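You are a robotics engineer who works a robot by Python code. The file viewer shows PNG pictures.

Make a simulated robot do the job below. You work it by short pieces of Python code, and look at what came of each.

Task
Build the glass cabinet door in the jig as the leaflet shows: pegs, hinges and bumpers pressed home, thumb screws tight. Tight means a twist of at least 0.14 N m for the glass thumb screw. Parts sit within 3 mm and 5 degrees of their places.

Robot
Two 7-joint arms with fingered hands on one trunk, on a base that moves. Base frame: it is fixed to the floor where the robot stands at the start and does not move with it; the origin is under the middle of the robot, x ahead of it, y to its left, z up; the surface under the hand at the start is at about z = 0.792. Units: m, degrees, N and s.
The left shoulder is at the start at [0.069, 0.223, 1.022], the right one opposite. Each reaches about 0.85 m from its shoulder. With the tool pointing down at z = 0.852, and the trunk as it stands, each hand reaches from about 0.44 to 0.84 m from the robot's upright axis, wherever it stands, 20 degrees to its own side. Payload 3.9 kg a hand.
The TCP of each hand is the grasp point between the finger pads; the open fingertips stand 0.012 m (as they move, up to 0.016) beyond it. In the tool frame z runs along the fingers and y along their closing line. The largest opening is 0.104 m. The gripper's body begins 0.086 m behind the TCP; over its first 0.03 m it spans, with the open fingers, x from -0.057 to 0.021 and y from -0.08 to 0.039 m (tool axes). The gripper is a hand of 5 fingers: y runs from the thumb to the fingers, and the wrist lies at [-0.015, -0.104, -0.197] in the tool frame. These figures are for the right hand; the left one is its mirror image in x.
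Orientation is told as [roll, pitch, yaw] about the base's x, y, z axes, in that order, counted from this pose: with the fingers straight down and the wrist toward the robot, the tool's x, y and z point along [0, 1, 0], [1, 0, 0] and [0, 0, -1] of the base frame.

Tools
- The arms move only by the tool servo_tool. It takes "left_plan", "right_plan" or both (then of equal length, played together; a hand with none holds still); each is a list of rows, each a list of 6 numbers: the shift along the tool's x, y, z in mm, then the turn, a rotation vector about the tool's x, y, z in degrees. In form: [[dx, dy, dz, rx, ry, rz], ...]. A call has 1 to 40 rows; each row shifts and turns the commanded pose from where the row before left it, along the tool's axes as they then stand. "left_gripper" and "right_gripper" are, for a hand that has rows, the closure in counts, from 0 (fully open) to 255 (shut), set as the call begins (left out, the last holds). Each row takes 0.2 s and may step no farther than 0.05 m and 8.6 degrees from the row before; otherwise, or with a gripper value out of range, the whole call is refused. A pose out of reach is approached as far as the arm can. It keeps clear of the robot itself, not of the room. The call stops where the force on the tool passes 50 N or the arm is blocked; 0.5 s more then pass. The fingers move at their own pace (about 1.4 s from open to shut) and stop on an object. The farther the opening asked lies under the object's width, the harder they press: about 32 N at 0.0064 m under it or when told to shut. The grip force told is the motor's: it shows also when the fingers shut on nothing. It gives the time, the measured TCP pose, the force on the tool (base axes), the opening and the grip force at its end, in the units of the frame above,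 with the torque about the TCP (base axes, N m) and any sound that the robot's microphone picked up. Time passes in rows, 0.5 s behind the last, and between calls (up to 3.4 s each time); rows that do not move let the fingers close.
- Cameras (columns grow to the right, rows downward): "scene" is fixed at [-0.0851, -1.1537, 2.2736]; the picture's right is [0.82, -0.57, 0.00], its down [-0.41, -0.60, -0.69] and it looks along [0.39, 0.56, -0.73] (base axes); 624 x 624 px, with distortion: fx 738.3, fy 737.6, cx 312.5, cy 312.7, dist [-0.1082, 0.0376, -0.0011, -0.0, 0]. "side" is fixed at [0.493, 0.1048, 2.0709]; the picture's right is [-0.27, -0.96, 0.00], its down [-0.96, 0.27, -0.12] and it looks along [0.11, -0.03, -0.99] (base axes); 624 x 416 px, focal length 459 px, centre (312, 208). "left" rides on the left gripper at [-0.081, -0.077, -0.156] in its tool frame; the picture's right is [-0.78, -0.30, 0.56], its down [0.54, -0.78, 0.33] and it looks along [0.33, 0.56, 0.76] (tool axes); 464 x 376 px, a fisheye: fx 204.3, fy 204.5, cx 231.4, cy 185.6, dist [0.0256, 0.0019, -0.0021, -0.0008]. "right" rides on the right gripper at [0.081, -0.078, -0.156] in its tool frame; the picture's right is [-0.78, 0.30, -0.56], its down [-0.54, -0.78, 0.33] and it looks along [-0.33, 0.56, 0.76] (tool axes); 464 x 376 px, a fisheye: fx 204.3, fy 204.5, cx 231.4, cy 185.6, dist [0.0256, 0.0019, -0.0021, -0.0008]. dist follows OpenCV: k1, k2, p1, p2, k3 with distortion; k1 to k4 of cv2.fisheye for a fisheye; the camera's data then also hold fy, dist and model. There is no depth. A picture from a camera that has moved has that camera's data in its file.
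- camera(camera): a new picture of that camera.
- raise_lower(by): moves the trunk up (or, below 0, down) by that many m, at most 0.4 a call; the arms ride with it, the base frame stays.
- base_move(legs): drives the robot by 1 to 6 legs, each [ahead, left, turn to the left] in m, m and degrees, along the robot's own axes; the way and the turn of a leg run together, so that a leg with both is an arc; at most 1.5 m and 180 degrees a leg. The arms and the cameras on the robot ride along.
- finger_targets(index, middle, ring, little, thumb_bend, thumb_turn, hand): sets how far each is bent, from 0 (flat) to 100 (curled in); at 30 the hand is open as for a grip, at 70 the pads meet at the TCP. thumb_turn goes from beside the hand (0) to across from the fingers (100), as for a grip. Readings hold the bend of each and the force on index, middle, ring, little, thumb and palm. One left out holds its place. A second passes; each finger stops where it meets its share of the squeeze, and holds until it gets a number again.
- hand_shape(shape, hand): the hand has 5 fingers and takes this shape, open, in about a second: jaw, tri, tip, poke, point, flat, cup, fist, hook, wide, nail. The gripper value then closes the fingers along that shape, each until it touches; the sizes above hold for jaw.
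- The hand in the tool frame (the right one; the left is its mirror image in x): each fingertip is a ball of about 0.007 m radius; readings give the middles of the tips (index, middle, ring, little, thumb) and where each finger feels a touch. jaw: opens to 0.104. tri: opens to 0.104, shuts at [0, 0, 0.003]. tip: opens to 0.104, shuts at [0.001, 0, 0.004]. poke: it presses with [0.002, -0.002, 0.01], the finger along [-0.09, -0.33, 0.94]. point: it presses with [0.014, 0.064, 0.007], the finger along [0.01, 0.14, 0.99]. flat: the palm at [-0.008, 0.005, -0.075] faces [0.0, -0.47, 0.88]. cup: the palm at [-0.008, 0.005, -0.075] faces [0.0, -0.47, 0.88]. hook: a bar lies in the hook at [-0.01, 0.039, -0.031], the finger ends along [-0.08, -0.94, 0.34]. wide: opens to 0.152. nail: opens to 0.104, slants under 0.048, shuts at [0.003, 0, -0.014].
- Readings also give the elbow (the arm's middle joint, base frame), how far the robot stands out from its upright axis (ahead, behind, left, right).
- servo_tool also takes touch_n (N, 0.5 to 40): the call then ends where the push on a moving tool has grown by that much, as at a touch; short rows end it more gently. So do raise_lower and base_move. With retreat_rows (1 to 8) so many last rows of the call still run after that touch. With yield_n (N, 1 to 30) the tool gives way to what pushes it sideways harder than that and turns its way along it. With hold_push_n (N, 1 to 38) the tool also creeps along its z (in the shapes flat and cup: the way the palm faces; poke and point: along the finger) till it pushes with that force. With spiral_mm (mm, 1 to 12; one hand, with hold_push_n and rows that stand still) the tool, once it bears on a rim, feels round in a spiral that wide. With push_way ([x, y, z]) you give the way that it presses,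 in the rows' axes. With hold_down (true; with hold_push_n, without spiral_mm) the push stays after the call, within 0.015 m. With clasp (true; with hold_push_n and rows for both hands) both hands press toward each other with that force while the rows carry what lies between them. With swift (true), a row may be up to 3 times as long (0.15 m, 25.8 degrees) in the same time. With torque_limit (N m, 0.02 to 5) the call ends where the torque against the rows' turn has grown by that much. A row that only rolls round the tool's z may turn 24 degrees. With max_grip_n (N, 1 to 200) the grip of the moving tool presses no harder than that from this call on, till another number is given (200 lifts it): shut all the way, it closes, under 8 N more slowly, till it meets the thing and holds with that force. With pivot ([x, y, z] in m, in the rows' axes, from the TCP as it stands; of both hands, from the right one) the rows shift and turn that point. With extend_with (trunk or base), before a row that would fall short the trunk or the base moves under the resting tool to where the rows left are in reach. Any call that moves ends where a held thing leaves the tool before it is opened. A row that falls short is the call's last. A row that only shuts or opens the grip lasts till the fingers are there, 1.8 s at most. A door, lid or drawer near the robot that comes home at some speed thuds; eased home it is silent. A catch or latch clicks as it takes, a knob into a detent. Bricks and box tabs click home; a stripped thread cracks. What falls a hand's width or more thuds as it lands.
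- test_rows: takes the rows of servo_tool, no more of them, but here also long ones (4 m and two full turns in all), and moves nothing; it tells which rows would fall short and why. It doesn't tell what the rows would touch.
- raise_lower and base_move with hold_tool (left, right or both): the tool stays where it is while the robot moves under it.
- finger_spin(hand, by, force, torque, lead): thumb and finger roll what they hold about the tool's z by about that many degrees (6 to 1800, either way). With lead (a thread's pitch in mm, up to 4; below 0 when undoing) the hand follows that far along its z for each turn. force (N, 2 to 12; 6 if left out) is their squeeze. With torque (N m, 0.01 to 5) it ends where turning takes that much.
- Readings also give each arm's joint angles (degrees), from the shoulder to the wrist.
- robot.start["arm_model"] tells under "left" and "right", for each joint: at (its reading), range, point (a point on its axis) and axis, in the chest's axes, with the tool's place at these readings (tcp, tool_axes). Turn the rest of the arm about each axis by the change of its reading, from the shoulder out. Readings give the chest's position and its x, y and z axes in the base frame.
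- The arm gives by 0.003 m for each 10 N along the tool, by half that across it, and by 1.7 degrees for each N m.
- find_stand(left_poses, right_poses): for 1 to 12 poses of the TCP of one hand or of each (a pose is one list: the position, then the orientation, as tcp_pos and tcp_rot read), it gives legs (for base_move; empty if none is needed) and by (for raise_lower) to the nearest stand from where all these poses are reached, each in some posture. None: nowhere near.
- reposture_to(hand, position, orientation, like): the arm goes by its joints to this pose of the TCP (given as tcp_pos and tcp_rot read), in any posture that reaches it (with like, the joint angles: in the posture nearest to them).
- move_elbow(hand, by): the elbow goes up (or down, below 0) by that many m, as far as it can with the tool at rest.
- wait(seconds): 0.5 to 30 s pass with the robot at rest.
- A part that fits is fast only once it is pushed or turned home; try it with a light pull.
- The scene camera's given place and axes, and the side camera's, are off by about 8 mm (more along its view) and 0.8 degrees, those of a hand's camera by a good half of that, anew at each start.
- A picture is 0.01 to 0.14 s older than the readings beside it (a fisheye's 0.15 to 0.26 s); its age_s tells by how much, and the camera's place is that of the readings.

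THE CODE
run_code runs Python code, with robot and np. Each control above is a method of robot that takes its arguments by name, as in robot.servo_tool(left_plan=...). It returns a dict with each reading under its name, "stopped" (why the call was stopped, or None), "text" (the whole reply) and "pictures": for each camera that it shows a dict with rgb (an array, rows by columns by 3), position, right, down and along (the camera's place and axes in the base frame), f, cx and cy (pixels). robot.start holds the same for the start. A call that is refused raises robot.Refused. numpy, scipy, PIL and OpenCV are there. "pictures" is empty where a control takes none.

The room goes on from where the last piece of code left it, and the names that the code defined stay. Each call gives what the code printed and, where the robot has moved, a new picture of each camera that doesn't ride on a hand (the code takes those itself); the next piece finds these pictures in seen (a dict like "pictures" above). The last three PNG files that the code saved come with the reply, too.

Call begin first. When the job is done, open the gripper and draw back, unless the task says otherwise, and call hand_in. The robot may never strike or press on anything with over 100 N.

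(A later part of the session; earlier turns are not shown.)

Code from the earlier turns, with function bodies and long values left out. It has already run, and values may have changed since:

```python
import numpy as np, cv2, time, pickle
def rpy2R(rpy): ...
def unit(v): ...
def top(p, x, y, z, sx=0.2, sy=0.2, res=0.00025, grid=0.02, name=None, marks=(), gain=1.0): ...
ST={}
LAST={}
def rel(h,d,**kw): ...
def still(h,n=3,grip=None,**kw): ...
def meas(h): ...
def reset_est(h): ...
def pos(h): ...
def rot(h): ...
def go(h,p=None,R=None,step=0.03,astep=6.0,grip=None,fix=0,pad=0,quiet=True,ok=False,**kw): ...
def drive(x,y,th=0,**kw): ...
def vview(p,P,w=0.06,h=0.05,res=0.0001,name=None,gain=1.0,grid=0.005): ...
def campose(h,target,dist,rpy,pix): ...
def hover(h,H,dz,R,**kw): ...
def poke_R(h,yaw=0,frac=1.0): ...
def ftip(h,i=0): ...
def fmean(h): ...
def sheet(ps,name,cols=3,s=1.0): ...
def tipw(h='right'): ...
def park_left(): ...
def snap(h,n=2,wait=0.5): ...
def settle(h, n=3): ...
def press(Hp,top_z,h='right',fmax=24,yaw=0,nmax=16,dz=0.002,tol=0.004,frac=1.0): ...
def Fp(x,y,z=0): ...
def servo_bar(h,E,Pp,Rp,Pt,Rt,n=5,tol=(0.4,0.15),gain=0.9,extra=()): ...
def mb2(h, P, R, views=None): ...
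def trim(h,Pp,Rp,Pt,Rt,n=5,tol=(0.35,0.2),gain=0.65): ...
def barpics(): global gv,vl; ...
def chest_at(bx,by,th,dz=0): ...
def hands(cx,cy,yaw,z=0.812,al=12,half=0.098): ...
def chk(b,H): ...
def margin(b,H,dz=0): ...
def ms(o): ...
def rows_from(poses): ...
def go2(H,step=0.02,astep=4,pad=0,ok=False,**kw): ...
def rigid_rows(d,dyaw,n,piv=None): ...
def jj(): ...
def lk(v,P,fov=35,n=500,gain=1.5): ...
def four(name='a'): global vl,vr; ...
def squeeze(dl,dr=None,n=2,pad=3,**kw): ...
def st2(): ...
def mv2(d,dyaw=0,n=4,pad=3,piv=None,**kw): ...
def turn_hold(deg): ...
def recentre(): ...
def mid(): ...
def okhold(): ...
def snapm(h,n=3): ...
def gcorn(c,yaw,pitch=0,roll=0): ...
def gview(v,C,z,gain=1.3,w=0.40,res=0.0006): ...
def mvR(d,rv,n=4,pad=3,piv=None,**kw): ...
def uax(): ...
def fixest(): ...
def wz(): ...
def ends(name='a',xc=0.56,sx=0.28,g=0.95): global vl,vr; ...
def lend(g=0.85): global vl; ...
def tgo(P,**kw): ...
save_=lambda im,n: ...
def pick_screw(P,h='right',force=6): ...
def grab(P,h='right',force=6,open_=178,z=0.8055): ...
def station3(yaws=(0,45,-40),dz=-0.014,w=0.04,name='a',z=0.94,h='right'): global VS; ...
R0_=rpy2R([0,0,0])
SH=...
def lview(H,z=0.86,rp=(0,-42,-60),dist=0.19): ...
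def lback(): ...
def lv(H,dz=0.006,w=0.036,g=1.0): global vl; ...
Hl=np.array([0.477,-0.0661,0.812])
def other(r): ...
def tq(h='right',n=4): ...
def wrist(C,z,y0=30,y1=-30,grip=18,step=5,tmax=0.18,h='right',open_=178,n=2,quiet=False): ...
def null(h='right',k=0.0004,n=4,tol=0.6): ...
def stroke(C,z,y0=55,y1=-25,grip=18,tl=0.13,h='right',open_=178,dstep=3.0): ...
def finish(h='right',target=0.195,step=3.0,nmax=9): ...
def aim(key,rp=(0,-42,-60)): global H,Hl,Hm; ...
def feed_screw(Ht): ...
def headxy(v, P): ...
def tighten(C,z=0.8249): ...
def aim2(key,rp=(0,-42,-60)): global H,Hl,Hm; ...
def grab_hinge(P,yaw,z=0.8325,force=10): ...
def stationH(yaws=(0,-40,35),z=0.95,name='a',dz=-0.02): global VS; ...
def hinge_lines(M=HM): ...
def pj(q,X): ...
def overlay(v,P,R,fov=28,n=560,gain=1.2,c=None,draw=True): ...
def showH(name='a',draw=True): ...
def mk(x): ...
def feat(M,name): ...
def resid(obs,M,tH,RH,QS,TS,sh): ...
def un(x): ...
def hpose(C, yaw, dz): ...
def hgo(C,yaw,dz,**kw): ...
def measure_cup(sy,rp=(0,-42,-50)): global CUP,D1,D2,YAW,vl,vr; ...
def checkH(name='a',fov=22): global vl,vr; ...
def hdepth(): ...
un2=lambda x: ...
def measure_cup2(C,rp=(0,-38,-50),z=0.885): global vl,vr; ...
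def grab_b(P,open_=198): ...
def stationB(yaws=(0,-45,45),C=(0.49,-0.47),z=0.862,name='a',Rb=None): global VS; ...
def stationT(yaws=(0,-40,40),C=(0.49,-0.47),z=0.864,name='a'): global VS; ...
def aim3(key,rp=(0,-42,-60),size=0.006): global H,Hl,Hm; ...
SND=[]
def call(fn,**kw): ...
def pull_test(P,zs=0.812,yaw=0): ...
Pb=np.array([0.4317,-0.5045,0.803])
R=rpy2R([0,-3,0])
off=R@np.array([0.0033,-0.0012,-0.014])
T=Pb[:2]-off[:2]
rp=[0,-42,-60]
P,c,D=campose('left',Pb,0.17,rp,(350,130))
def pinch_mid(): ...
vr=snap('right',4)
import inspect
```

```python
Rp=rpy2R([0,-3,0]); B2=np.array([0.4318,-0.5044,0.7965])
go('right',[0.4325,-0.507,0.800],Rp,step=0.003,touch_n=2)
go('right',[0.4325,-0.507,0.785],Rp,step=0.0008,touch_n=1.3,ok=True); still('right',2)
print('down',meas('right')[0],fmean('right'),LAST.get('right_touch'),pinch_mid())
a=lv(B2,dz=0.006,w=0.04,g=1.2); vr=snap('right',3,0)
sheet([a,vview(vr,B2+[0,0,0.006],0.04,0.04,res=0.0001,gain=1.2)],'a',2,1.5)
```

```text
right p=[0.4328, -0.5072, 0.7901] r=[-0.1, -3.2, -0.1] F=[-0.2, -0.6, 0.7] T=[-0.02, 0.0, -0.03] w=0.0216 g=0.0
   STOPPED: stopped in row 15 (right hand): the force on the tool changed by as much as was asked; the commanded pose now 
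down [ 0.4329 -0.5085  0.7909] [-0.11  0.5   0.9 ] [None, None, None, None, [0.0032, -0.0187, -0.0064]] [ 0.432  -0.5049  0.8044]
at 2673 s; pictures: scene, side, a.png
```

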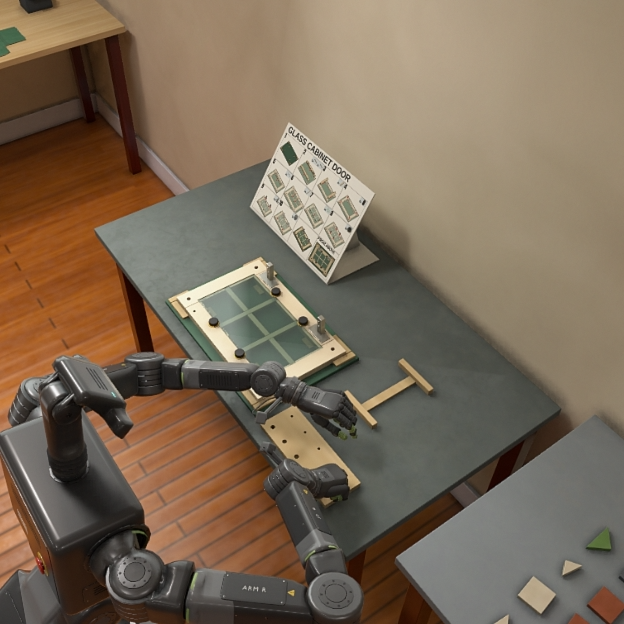

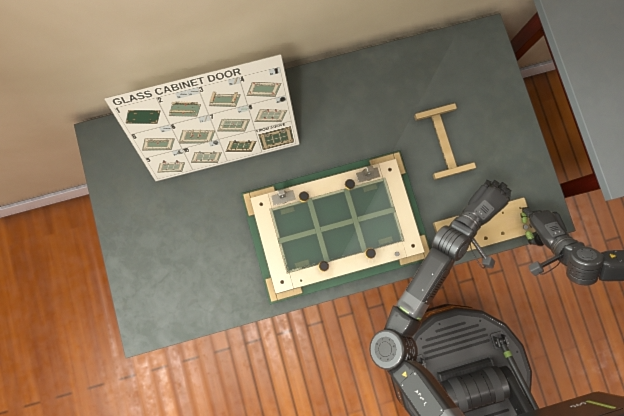

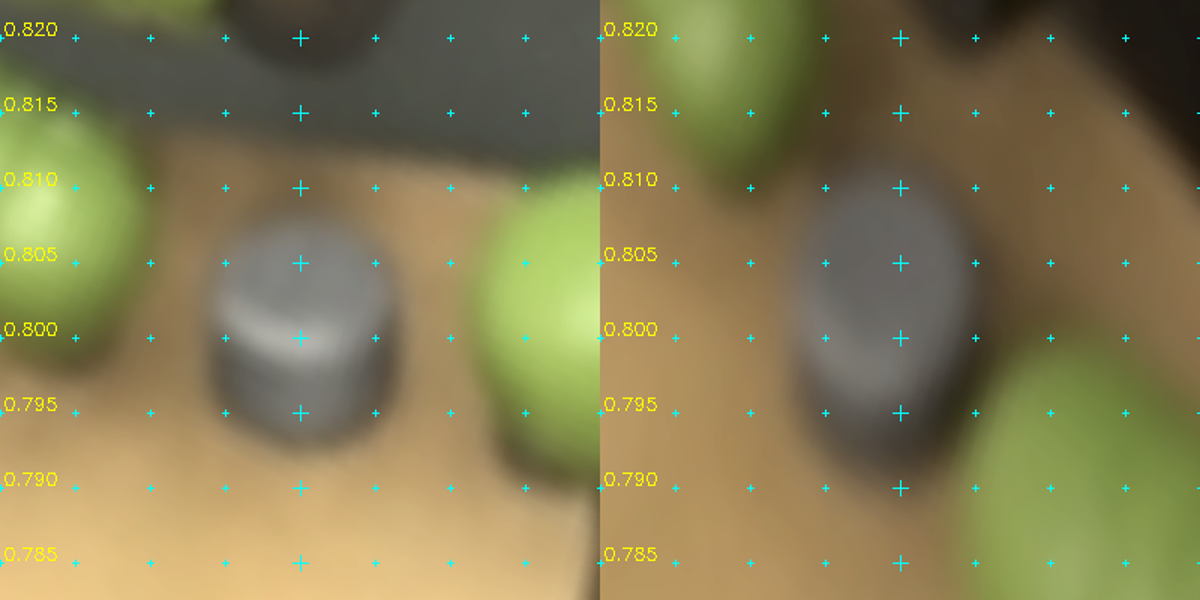

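```python
rel('right',[0,0,-0.001],step=0.0005,pad=3); print(meas('right')[0],fmean('right'),LAST.get('right_touch'))
if LAST.get('right_touch')[0] is None and fmean('right')[2]<2.5:
    rel('right',[0,0,-0.0007],step=0.0005,pad=3); print(meas('right')[0],fmean('right'),LAST.get('right_touch'))
still('right',5,grip=255,max_grip_n=5); print('shut',meas('right')[0],fmean('right'),ST['right_width'],ST['right_grip_force'],LAST.get('right_touch'),ST['right_fingertips'])
a=lv(B2,dz=0.006,w=0.04,g=1.2); vr=snap('right',3,0)
sheet([a,vview(vr,B2+[0,0,0.006],0.04,0.04,res=0.0001,gain=1.2)],'a',2,1.5)
```

```text
[ 0.4316 -0.5078  0.7899] [ 0.36 -0.59  1.96] [None, None, None, None, [0.0018, -0.0184, -0.008]]
[ 0.4316 -0.5077  0.7901] [ 0.47 -0.31  2.36] [None, None, None, None, [0.0022, -0.0179, -0.0078]]
shut [ 0.4327 -0.5058  0.7898] [ 0.37 -0.17  2.06] 0.0078 5.2 [[0.0018, 0.0046, -0.0121], None, None, None, [0.002, -0.0084, -0.0138]] [[0.0024, 0.0105, -0.0132], [-0.0076, -0.0031, -0.0555], [-0.0239, -0.0072, -0.0615], [-0.0361, -0.0082, -0.069], [0.0035, -0.013, -0.0145]]
at 2677 s; pictures: scene, side, a.png
```

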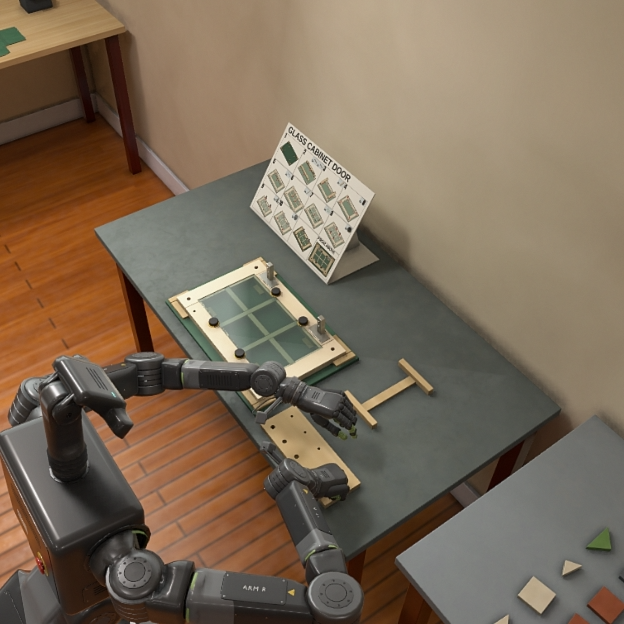

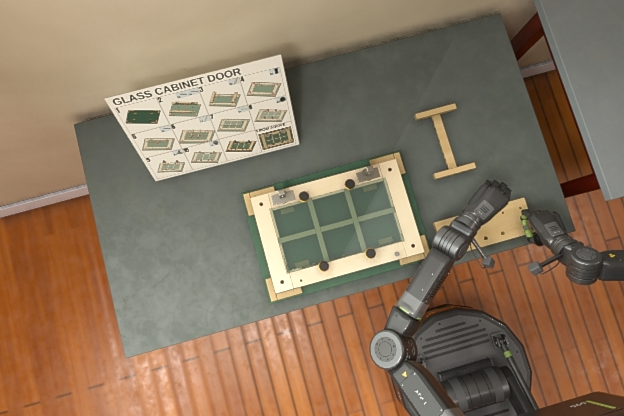

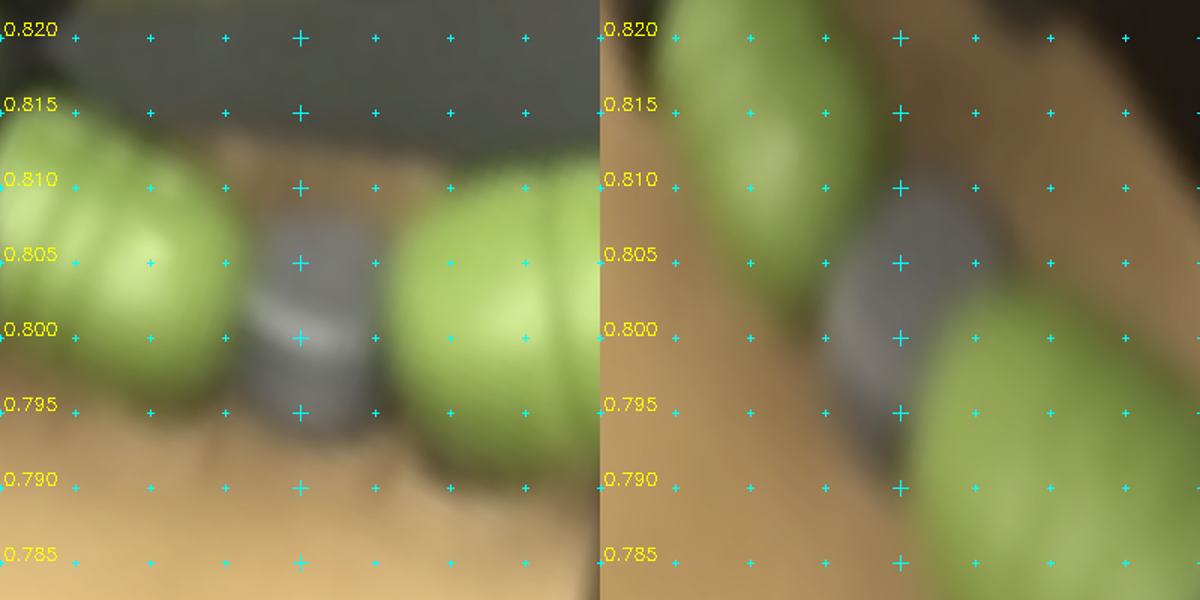

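```python
ims=[]
for i in range(4):
    rel('right',[0,0,0.0015],step=0.0005,pad=3); print(meas('right')[0],fmean('right'),ST['right_width'],LAST.get('right_touch'))
    if i>=1: null(tol=0.7)
ims.append(lv(B2,dz=0.008,w=0.04,g=1.2))
rel('right',[0,0,0.004],step=0.0007,pad=3); print(meas('right')[0],fmean('right'),ST['right_width'],LAST.get('right_touch'))
ims.append(lv(B2,dz=0.008,w=0.04,g=1.2))
sheet(ims,'a',2,1.5)
```

```text
[ 0.4325 -0.5062  0.7902] [ 0.85  0.76 -0.18] 0.0074 [[0.0022, 0.0051, -0.0118], None, None, None, [0.001, -0.0078, -0.0134]]
[ 0.4322 -0.5082  0.791 ] [ 1.33 -0.38 -0.23] 0.0071 [[0.0015, 0.0049, -0.0107], None, None, None, [0.0016, -0.0086, -0.0132]]
  null [-0.51  0.78  0.08] [ 0.4321 -0.5061  0.7922]
  null [-0.28  0.28 -0.47] [ 0.4329 -0.5062  0.7907]
[ 0.4319 -0.5068  0.7931] [-0.68 -0.07 -0.35] 0.0067 [[0.0017, 0.0046, -0.011], None, None, None, [0.0014, -0.0078, -0.0129]]
[ 0.4326 -0.5054  0.7953] [0.01 0.26 0.2 ] 0.0067 [[0.0012, 0.0053, -0.0104], None, None, None, [0.0009, -0.0077, -0.0123]]
[ 0.4318 -0.507   0.798 ] [-0.16  0.39 -0.29] 0.0067 [[0.001, 0.0047, -0.0108], None, None, None, [0.0014, -0.0084, -0.0124]]
at 2688 s; pictures: scene, side, a.png
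```

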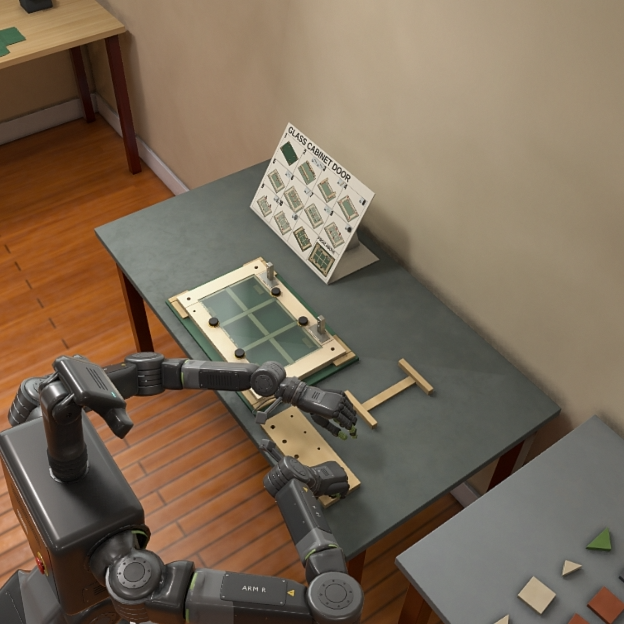

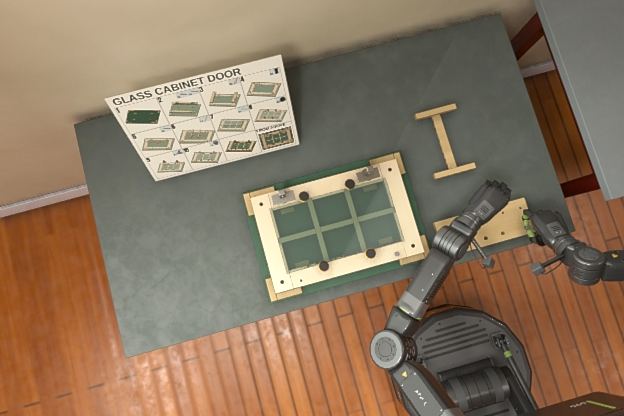

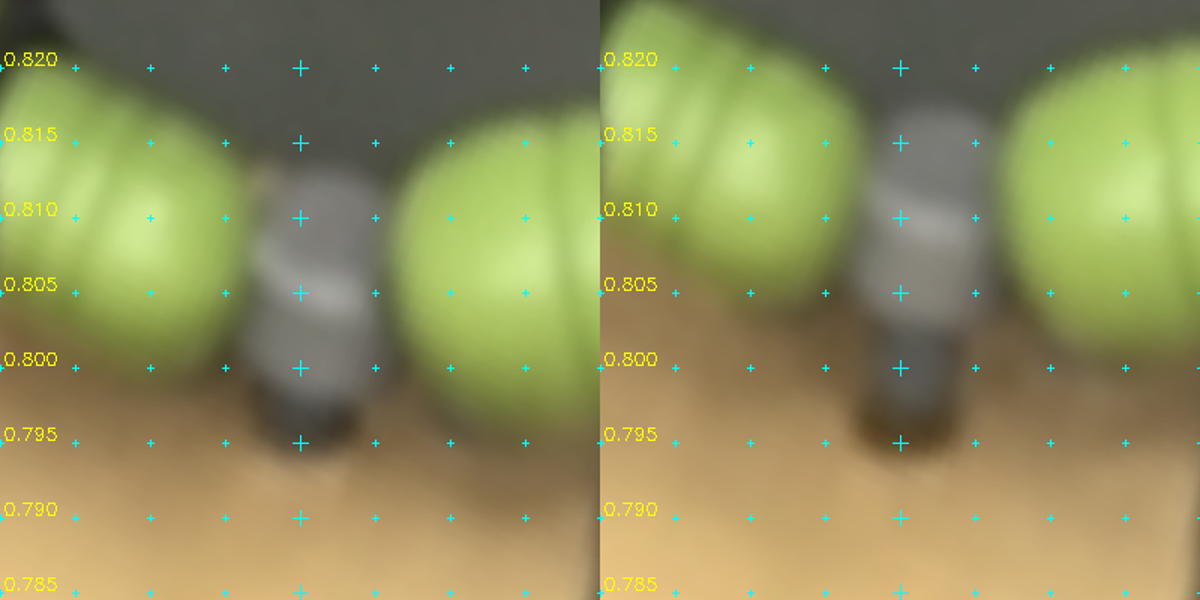

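```python
rel('right',[0,0,0.004],step=0.0007,pad=3); print(meas('right')[0],fmean('right'),ST['right_width'],LAST.get('right_touch'))
a=lv(B2,dz=0.012,w=0.04,g=1.2)
rel('right',[0,0,0.004],step=0.001,pad=3); print(meas('right')[0],fmean('right'),ST['right_width'],LAST.get('right_touch'))
b=lv(B2,dz=0.012,w=0.04,g=1.2)
sheet([a,b],'a',2,1.5)
```

```text
[ 0.4315 -0.5068  0.8028] [ 0.11 -0.1  -0.16] 0.0067 [[0.0005, 0.0041, -0.0099], None, None, None, [0.0009, -0.0079, -0.0129]]
[ 0.4336 -0.507   0.8077] [-0.28 -0.23 -0.13] 0.0067 [[0.0008, 0.005, -0.01], None, None, None, [0.0003, -0.0087, -0.013]]
at 2692 s; pictures: scene, side, a.png
```

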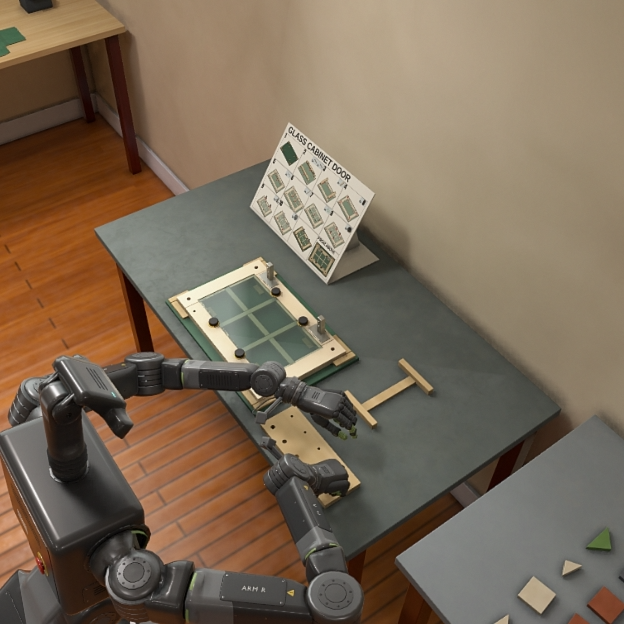

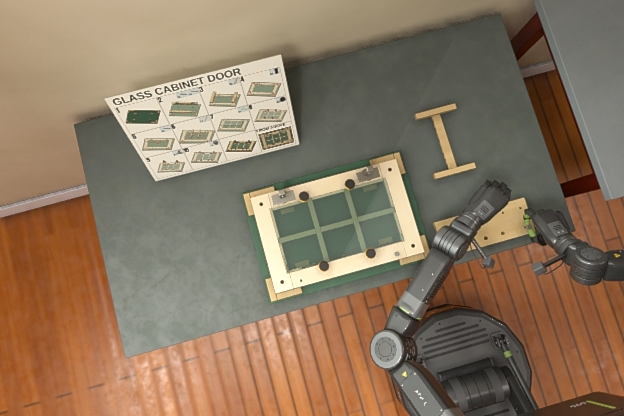

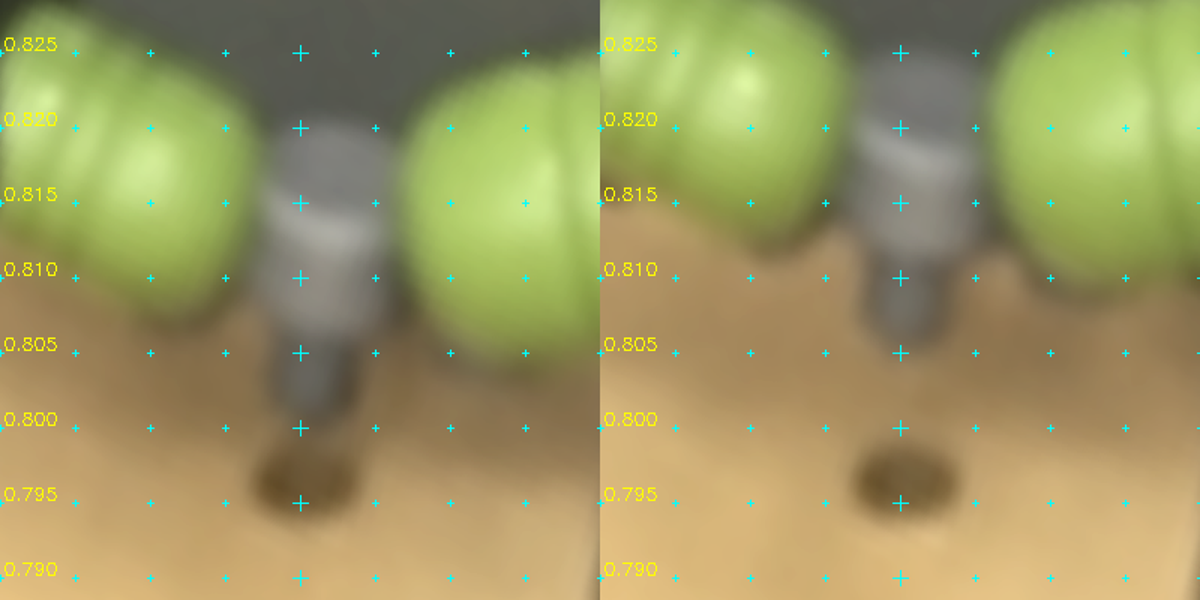

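```python
rel('right',[0,0,0.02],step=0.003)
print(R0_)
stationB(yaws=(0,-45,45),C=(0.47,-0.49),z=0.845)
```

```text
[[ 0.  1.  0.]
 [ 1.  0.  0.]
 [ 0.  0. -1.]]
[ 0.4319 -0.337   0.8866] 0.0067 [[0.002, 0.0043, -0.0111], None, None, None, [0.0008, -0.0077, -0.0133]]
at 2713 s; pictures: scene, side, a.png
```

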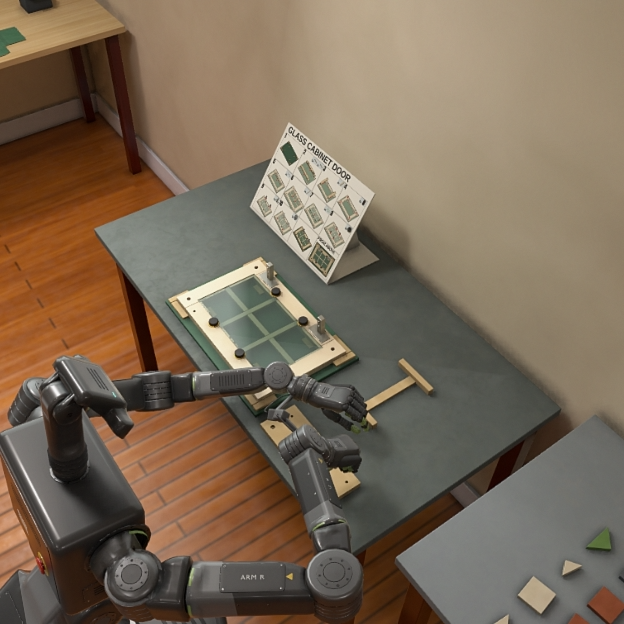

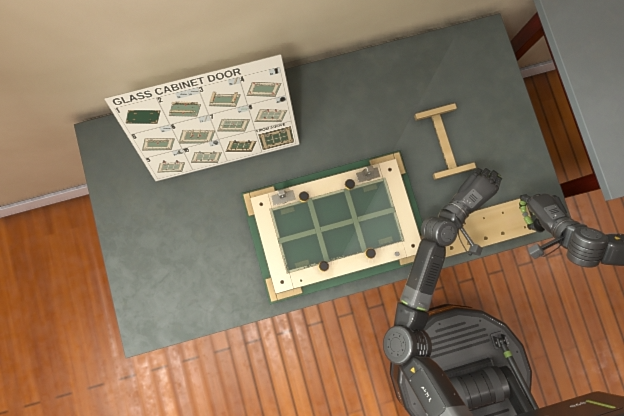

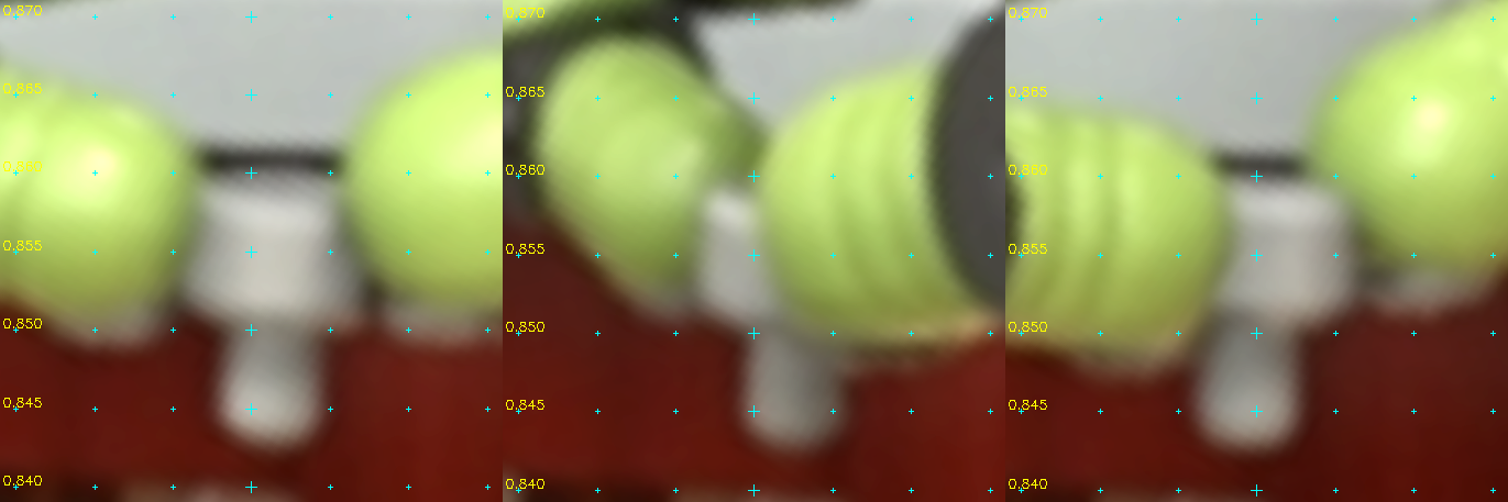

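```python
from scipy.spatial.transform import Rotation as Rot_
tipT=np.array([0.001,-0.0021,0.0015])
d=unit(np.array([0.035,-0.045,-1.0])); ax=np.cross(d,[0,0,-1.0]); Ru=Rot_.from_rotvec(ax).as_matrix()@R0_
print(Ru@(R0_.T@d))
stationT(yaws=(0,-45,45),C=(0.47,-0.49),z=0.845)
```

```text
[ 0. -0. -1.]
0.0067 [[0.0024, 0.0046, -0.01], None, None, None, [0.001, -0.0081, -0.0115]]
at 2724 s; pictures: scene, side, a.png
```

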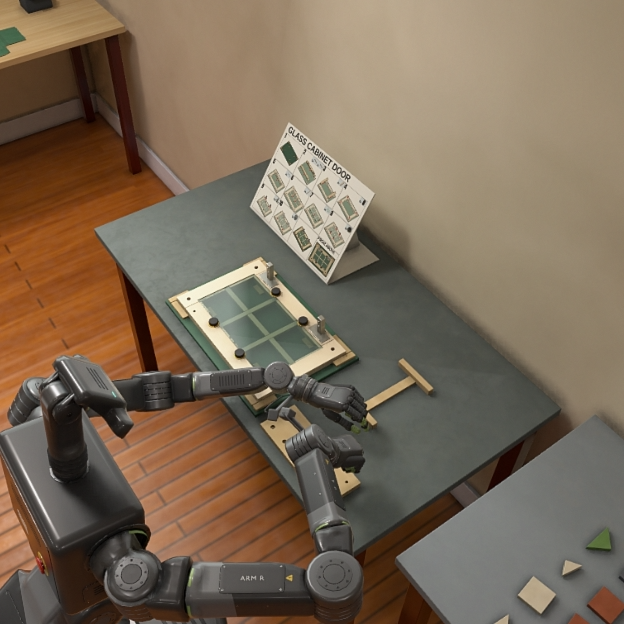

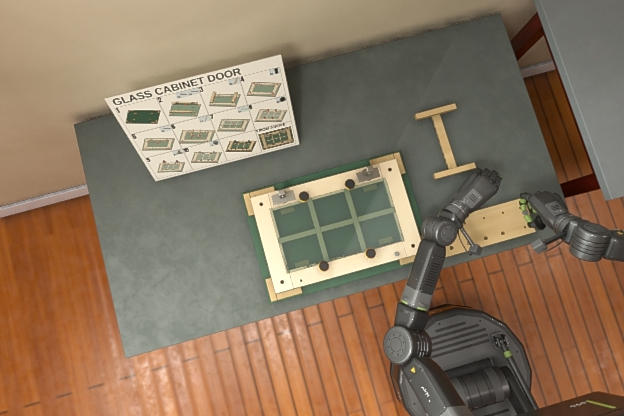

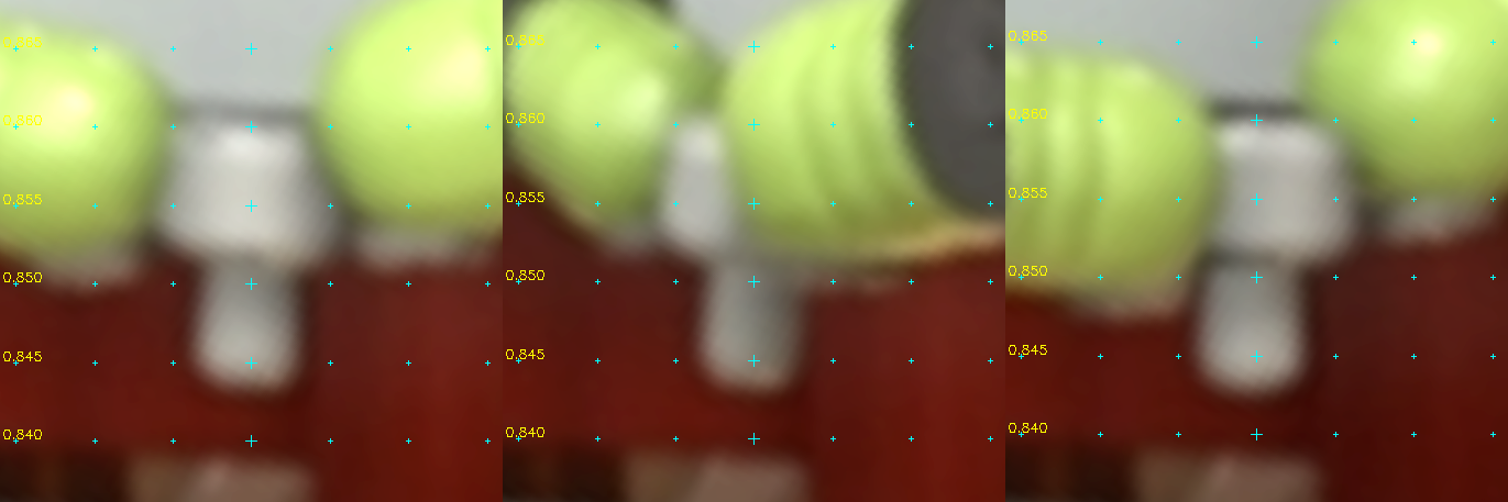

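```python
tipT=np.array([0.001,-0.0020,0.0025])
print(pos('left'),SH['bl'])
go('left',pos('left')+[-0.02,0.10,0.12],[0,-42,-60],touch_n=5)
go('left',[0.50,-0.18,0.99],[0,-42,-60])
go('right',[0.45,-0.47,0.875],Ru,step=0.008)
drive(-0.05,0.10)
reset_est('left'); reset_est('right'); print(pos('left'),pos('right'),ST['right_width'],LAST.get('right_touch'))
```

```text
[ 0.5806 -0.4356  0.8402] [0.4563 0.1359 0.812 ]
base [-0.0482  0.1109  0.3   ] [-0.0344, 0.1111, 1.0675] None
[0.5306 0.297  0.9899] [0.4825 0.0078 0.8738] 0.0067 [[0.0025, 0.004, -0.0096], None, None, None, [0.0005, -0.0081, -0.0116]]
at 2739 s; pictures: scene, side
```

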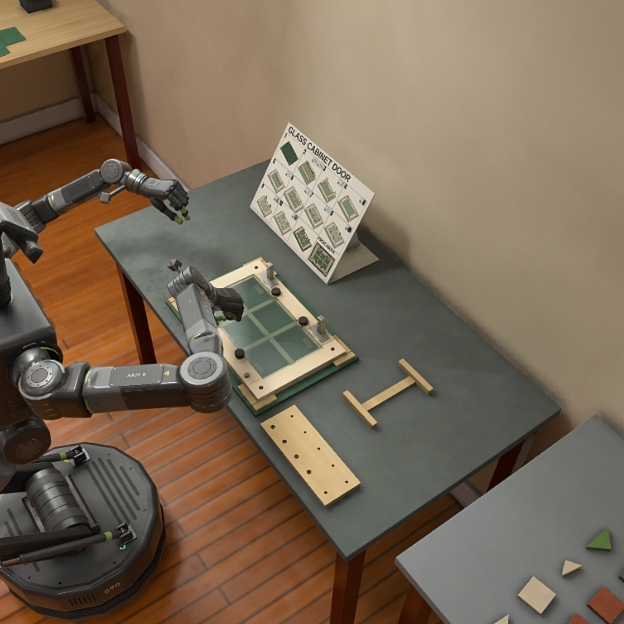

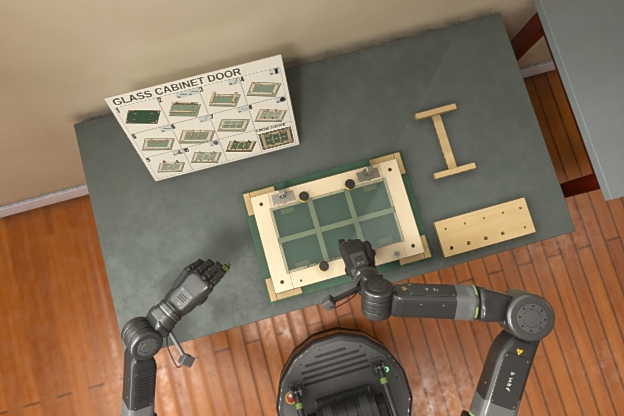

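```python
print(campose('left',SH['bl'],0.17,[0,-42,-60],(350,130)))
aim3('bl')
```

```text
(array([0.5652, 0.2006, 0.799 ]), array([0.4193, 0.2941, 0.8619]), array([ 0.2175, -0.9308, -0.2938]))
hole [0.4576 0.1344 0.812 ] prior [0.4563 0.1359 0.812 ]
left elbow [0.2033, 0.5182, 0.8858]
left sees hole [0.4568 0.1342 0.812 ]
U [-0.9748 -0.223   0.    ] tip [0.4566 0.1357 0.816 ] 0.0067
at 2754 s; pictures: scene, side, a.png
```

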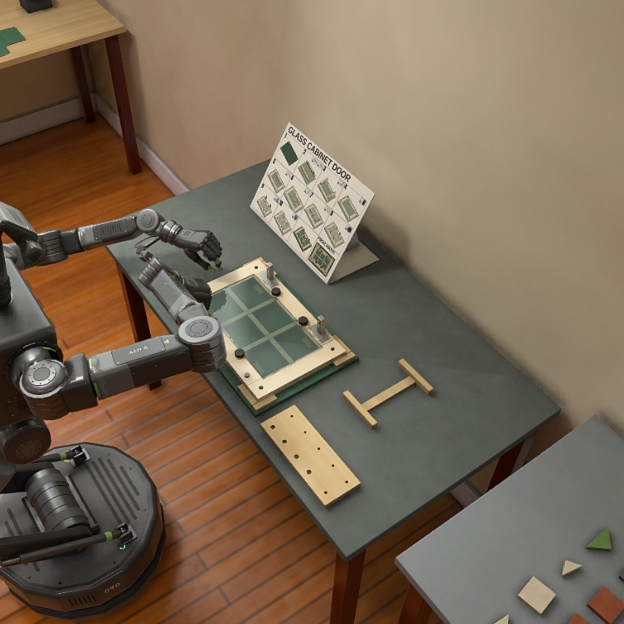

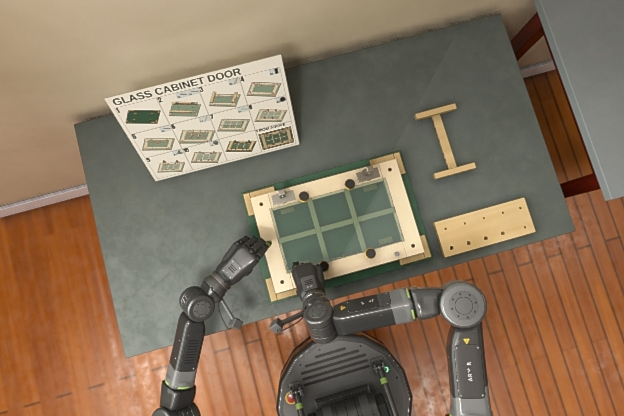

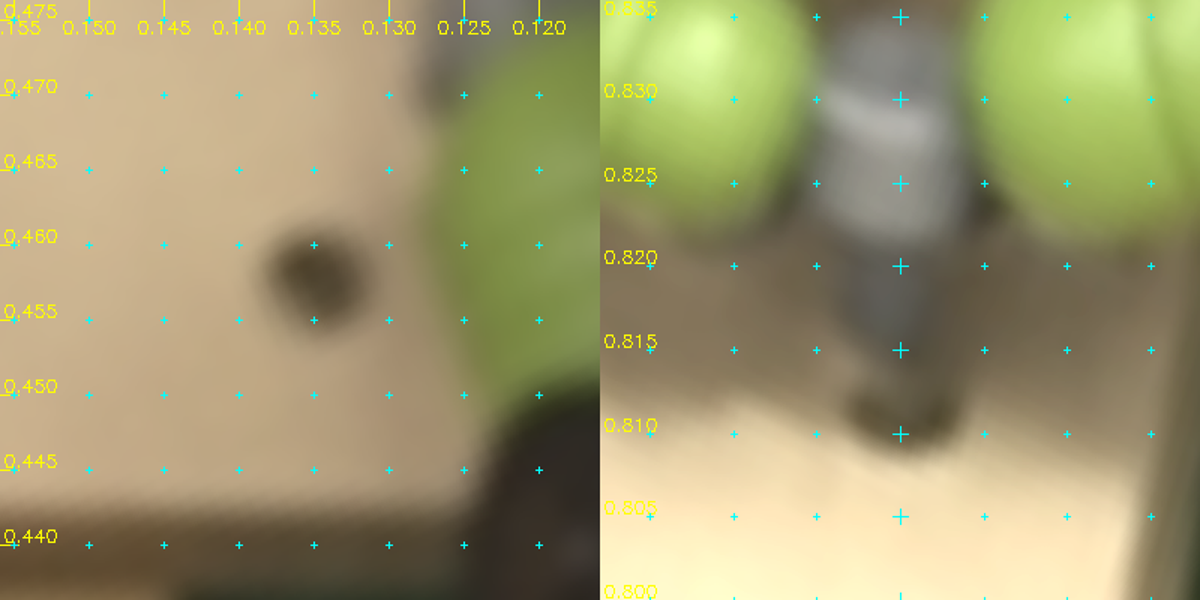

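```python
Ht=np.array([0.4560,0.1346,0.812])
hover('right',Ht,0.002,Ru,step=0.0007,touch_n=2,pad=2)
ims=[lv(Hl,g=1.4)]
r=hover('right',Ht,-0.006,Ru,step=0.0005,touch_n=1.6,ok=True); still('right',3)
print(tipw('right'),meas('right')[0],fmean('right'),ST['right_width'],LAST.get('right_touch'))
ims.append(lv(Hl,g=1.4)); sheet(ims,'a',2,1.5)
```

```text
[0.4557 0.1347 0.8061] [0.4568 0.134  0.8089] [ 0.31  0.26 -0.01] 0.0068 [[0.0008, 0.0048, -0.0093], None, None, None, [0.0012, -0.008, -0.0125]]
at 2761 s; pictures: scene, side, a.png
```

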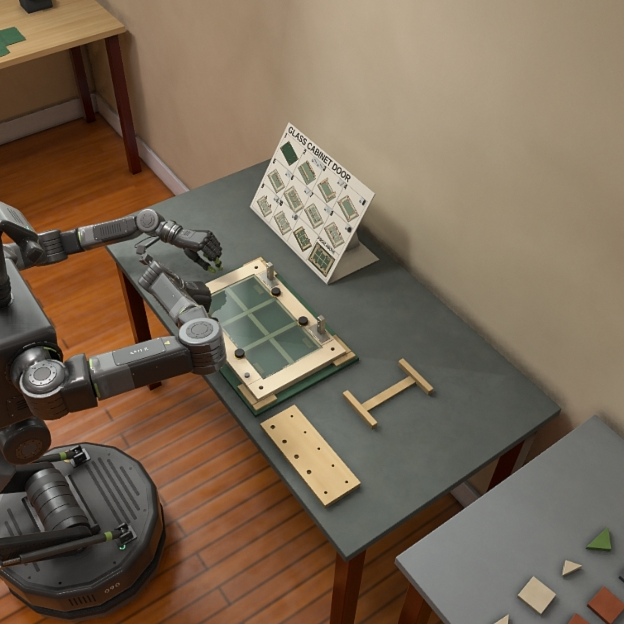

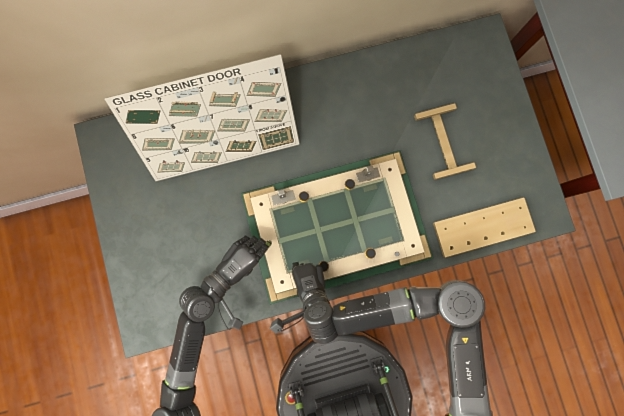

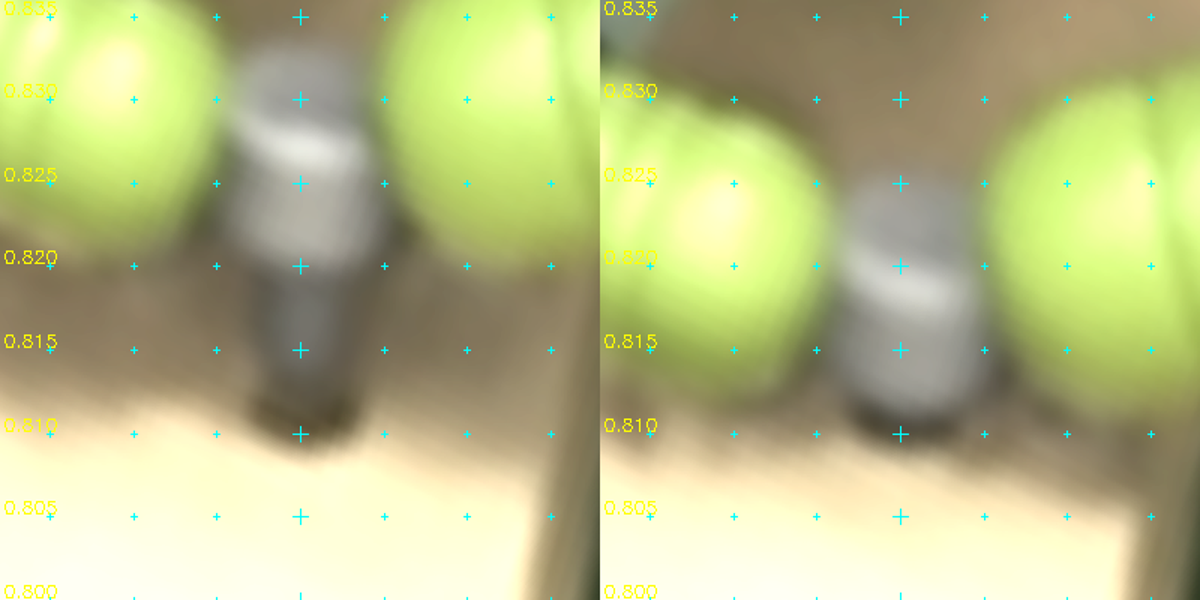

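```python
r=hover('right',Ht,-0.0075,Ru,step=0.0005,touch_n=1.6,ok=True); still('right',2); print(tipw('right'),fmean('right'))
still('right',5,grip=200); print(ST['right_width'],LAST.get('right_touch'))
rel('right',[0,0,0.03],step=0.004)
ims=[lv(Hl,g=1.2)]; vr=snap('right',3,0); ims.append(vview(vr,Ht+[0,0,0.006],0.036,0.036,res=0.036/400,gain=1.2)); sheet(ims,'a',2,1.5); print(SND)
```

```text
[0.4558 0.1346 0.8043] [-0.2   0.69  1.02]
0.0245 [[0.0038, 0.0187, -0.0078], None, None, None, None]
[]
at 2767 s; pictures: scene, side, a.png
```

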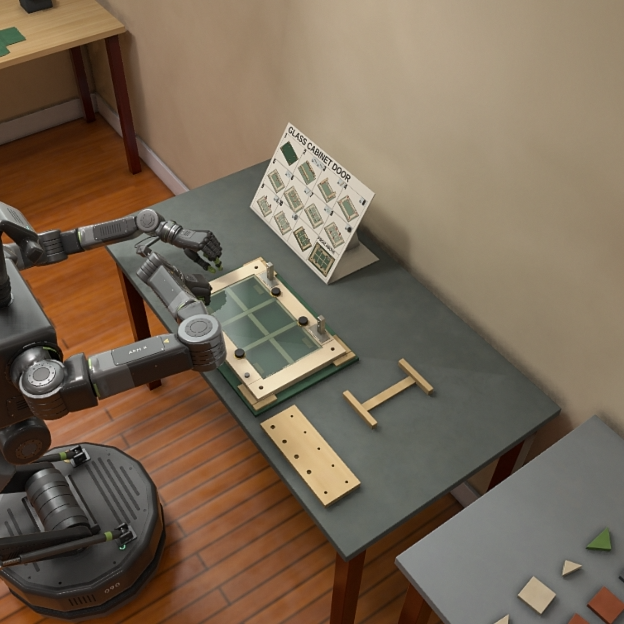

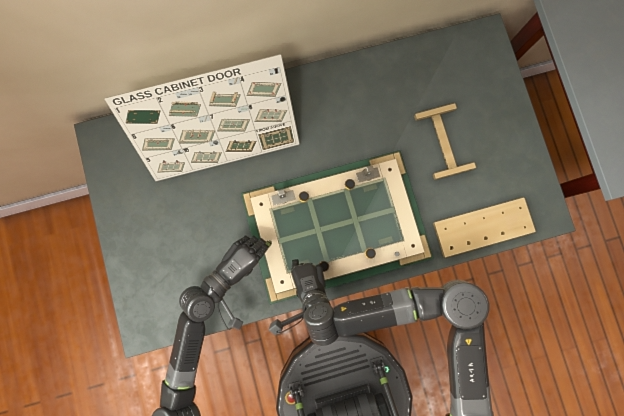

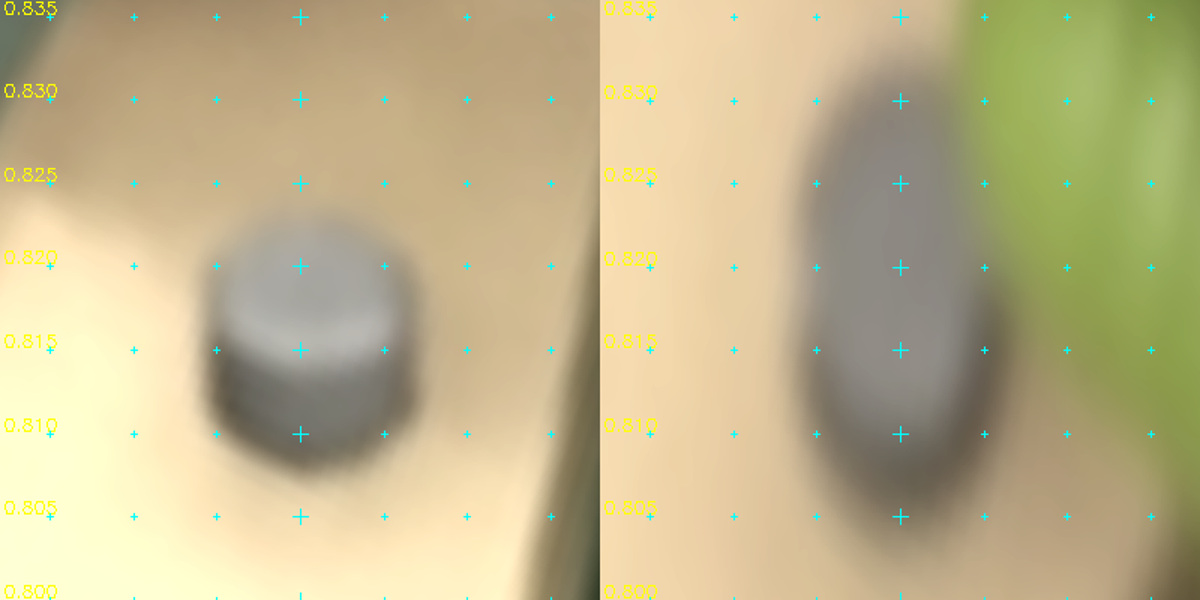

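```python
before=ims[0]
rel('right',[0,0,0.03])
hs=press([0.4562,0.1346],0.8192,'right',fmax=19,dz=0.0015)
print(hs,SND)
sheet([before,lv(Hl,g=1.2)],'a',2,1.5)
```

```text
tip over [0.456  0.1358 0.831 ] [0.0022 0.0003 0.0028]
   HEARD snap at 2775.2
first touch, top z 0.8196 [0.6 0.5 0.7] True
[(4.0, 0.8264), (6.5, 0.8265), (8.1, 0.8265), (11.0, 0.824), (13.1, 0.8259), (14.6, 0.8236), (16.4, 0.8235), (18.3, 0.8236), (21.5, 0.8243)] [0.4582 0.137  0.8243] [[0.0024, -0.0012, 0.0073], None, None, None, None]
[] [(2775.2, 'snap')]
at 2792 s; pictures: scene, side, a.png
```

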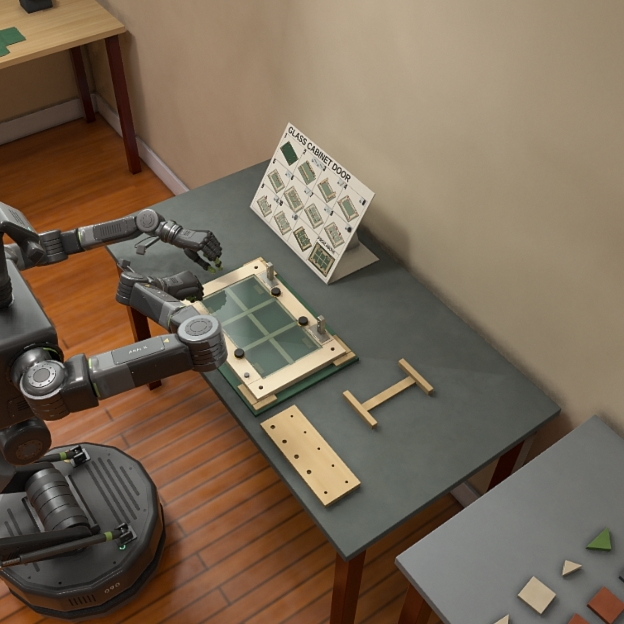

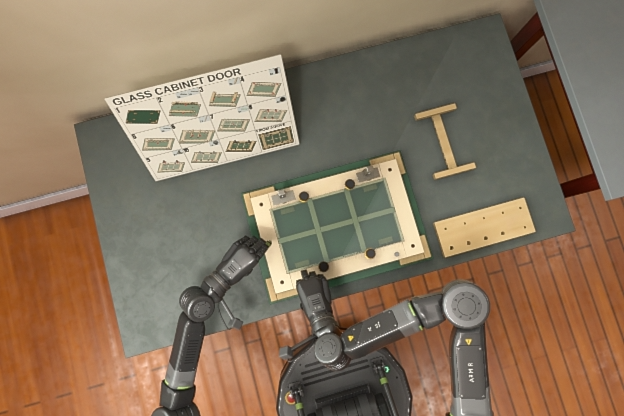

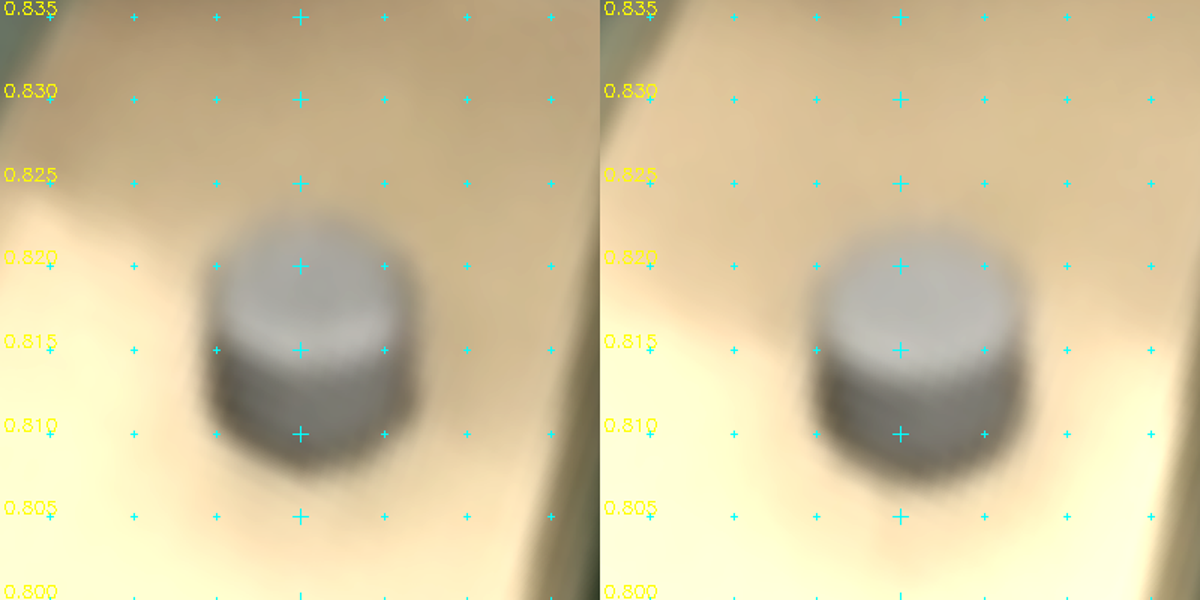

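```python
go('left',pos('left')+[-0.02,0.06,0.12],[0,-42,-60],touch_n=5)
go('left',[0.50,0.38,0.99],[0,-42,-60])
rel('right',[0,0,0.04])
drive(-0.055,-0.10); reset_est('left'); reset_est('right')
print(pos('right'),pos('left'),SH['br'] if 'br' in SH else SH.keys())
Rk=poke_R('right',0,1.0); tipc=np.array(ST['right_fingertips'][0])
go('right',np.array([0.456,-0.135,0.819+0.007+0.04])-Rk@tipc,Rk,step=0.015); settle('right',2)
vr=snap('right',3)
sheet([top(vr,0.456,-0.135,0.819,0.05,0.05,res=0.0001,grid=0.005)],'a',1,1.3)
```

```text
base [-0.0563 -0.1014  0.6   ] [-0.0388, -0.0994, 1.0679] None
[ 0.4498 -0.0739  0.906 ] [0.4929 0.1732 0.9888] [ 0.4568 -0.1341  0.812 ]
at 2805 s; pictures: scene, side, a.png
```

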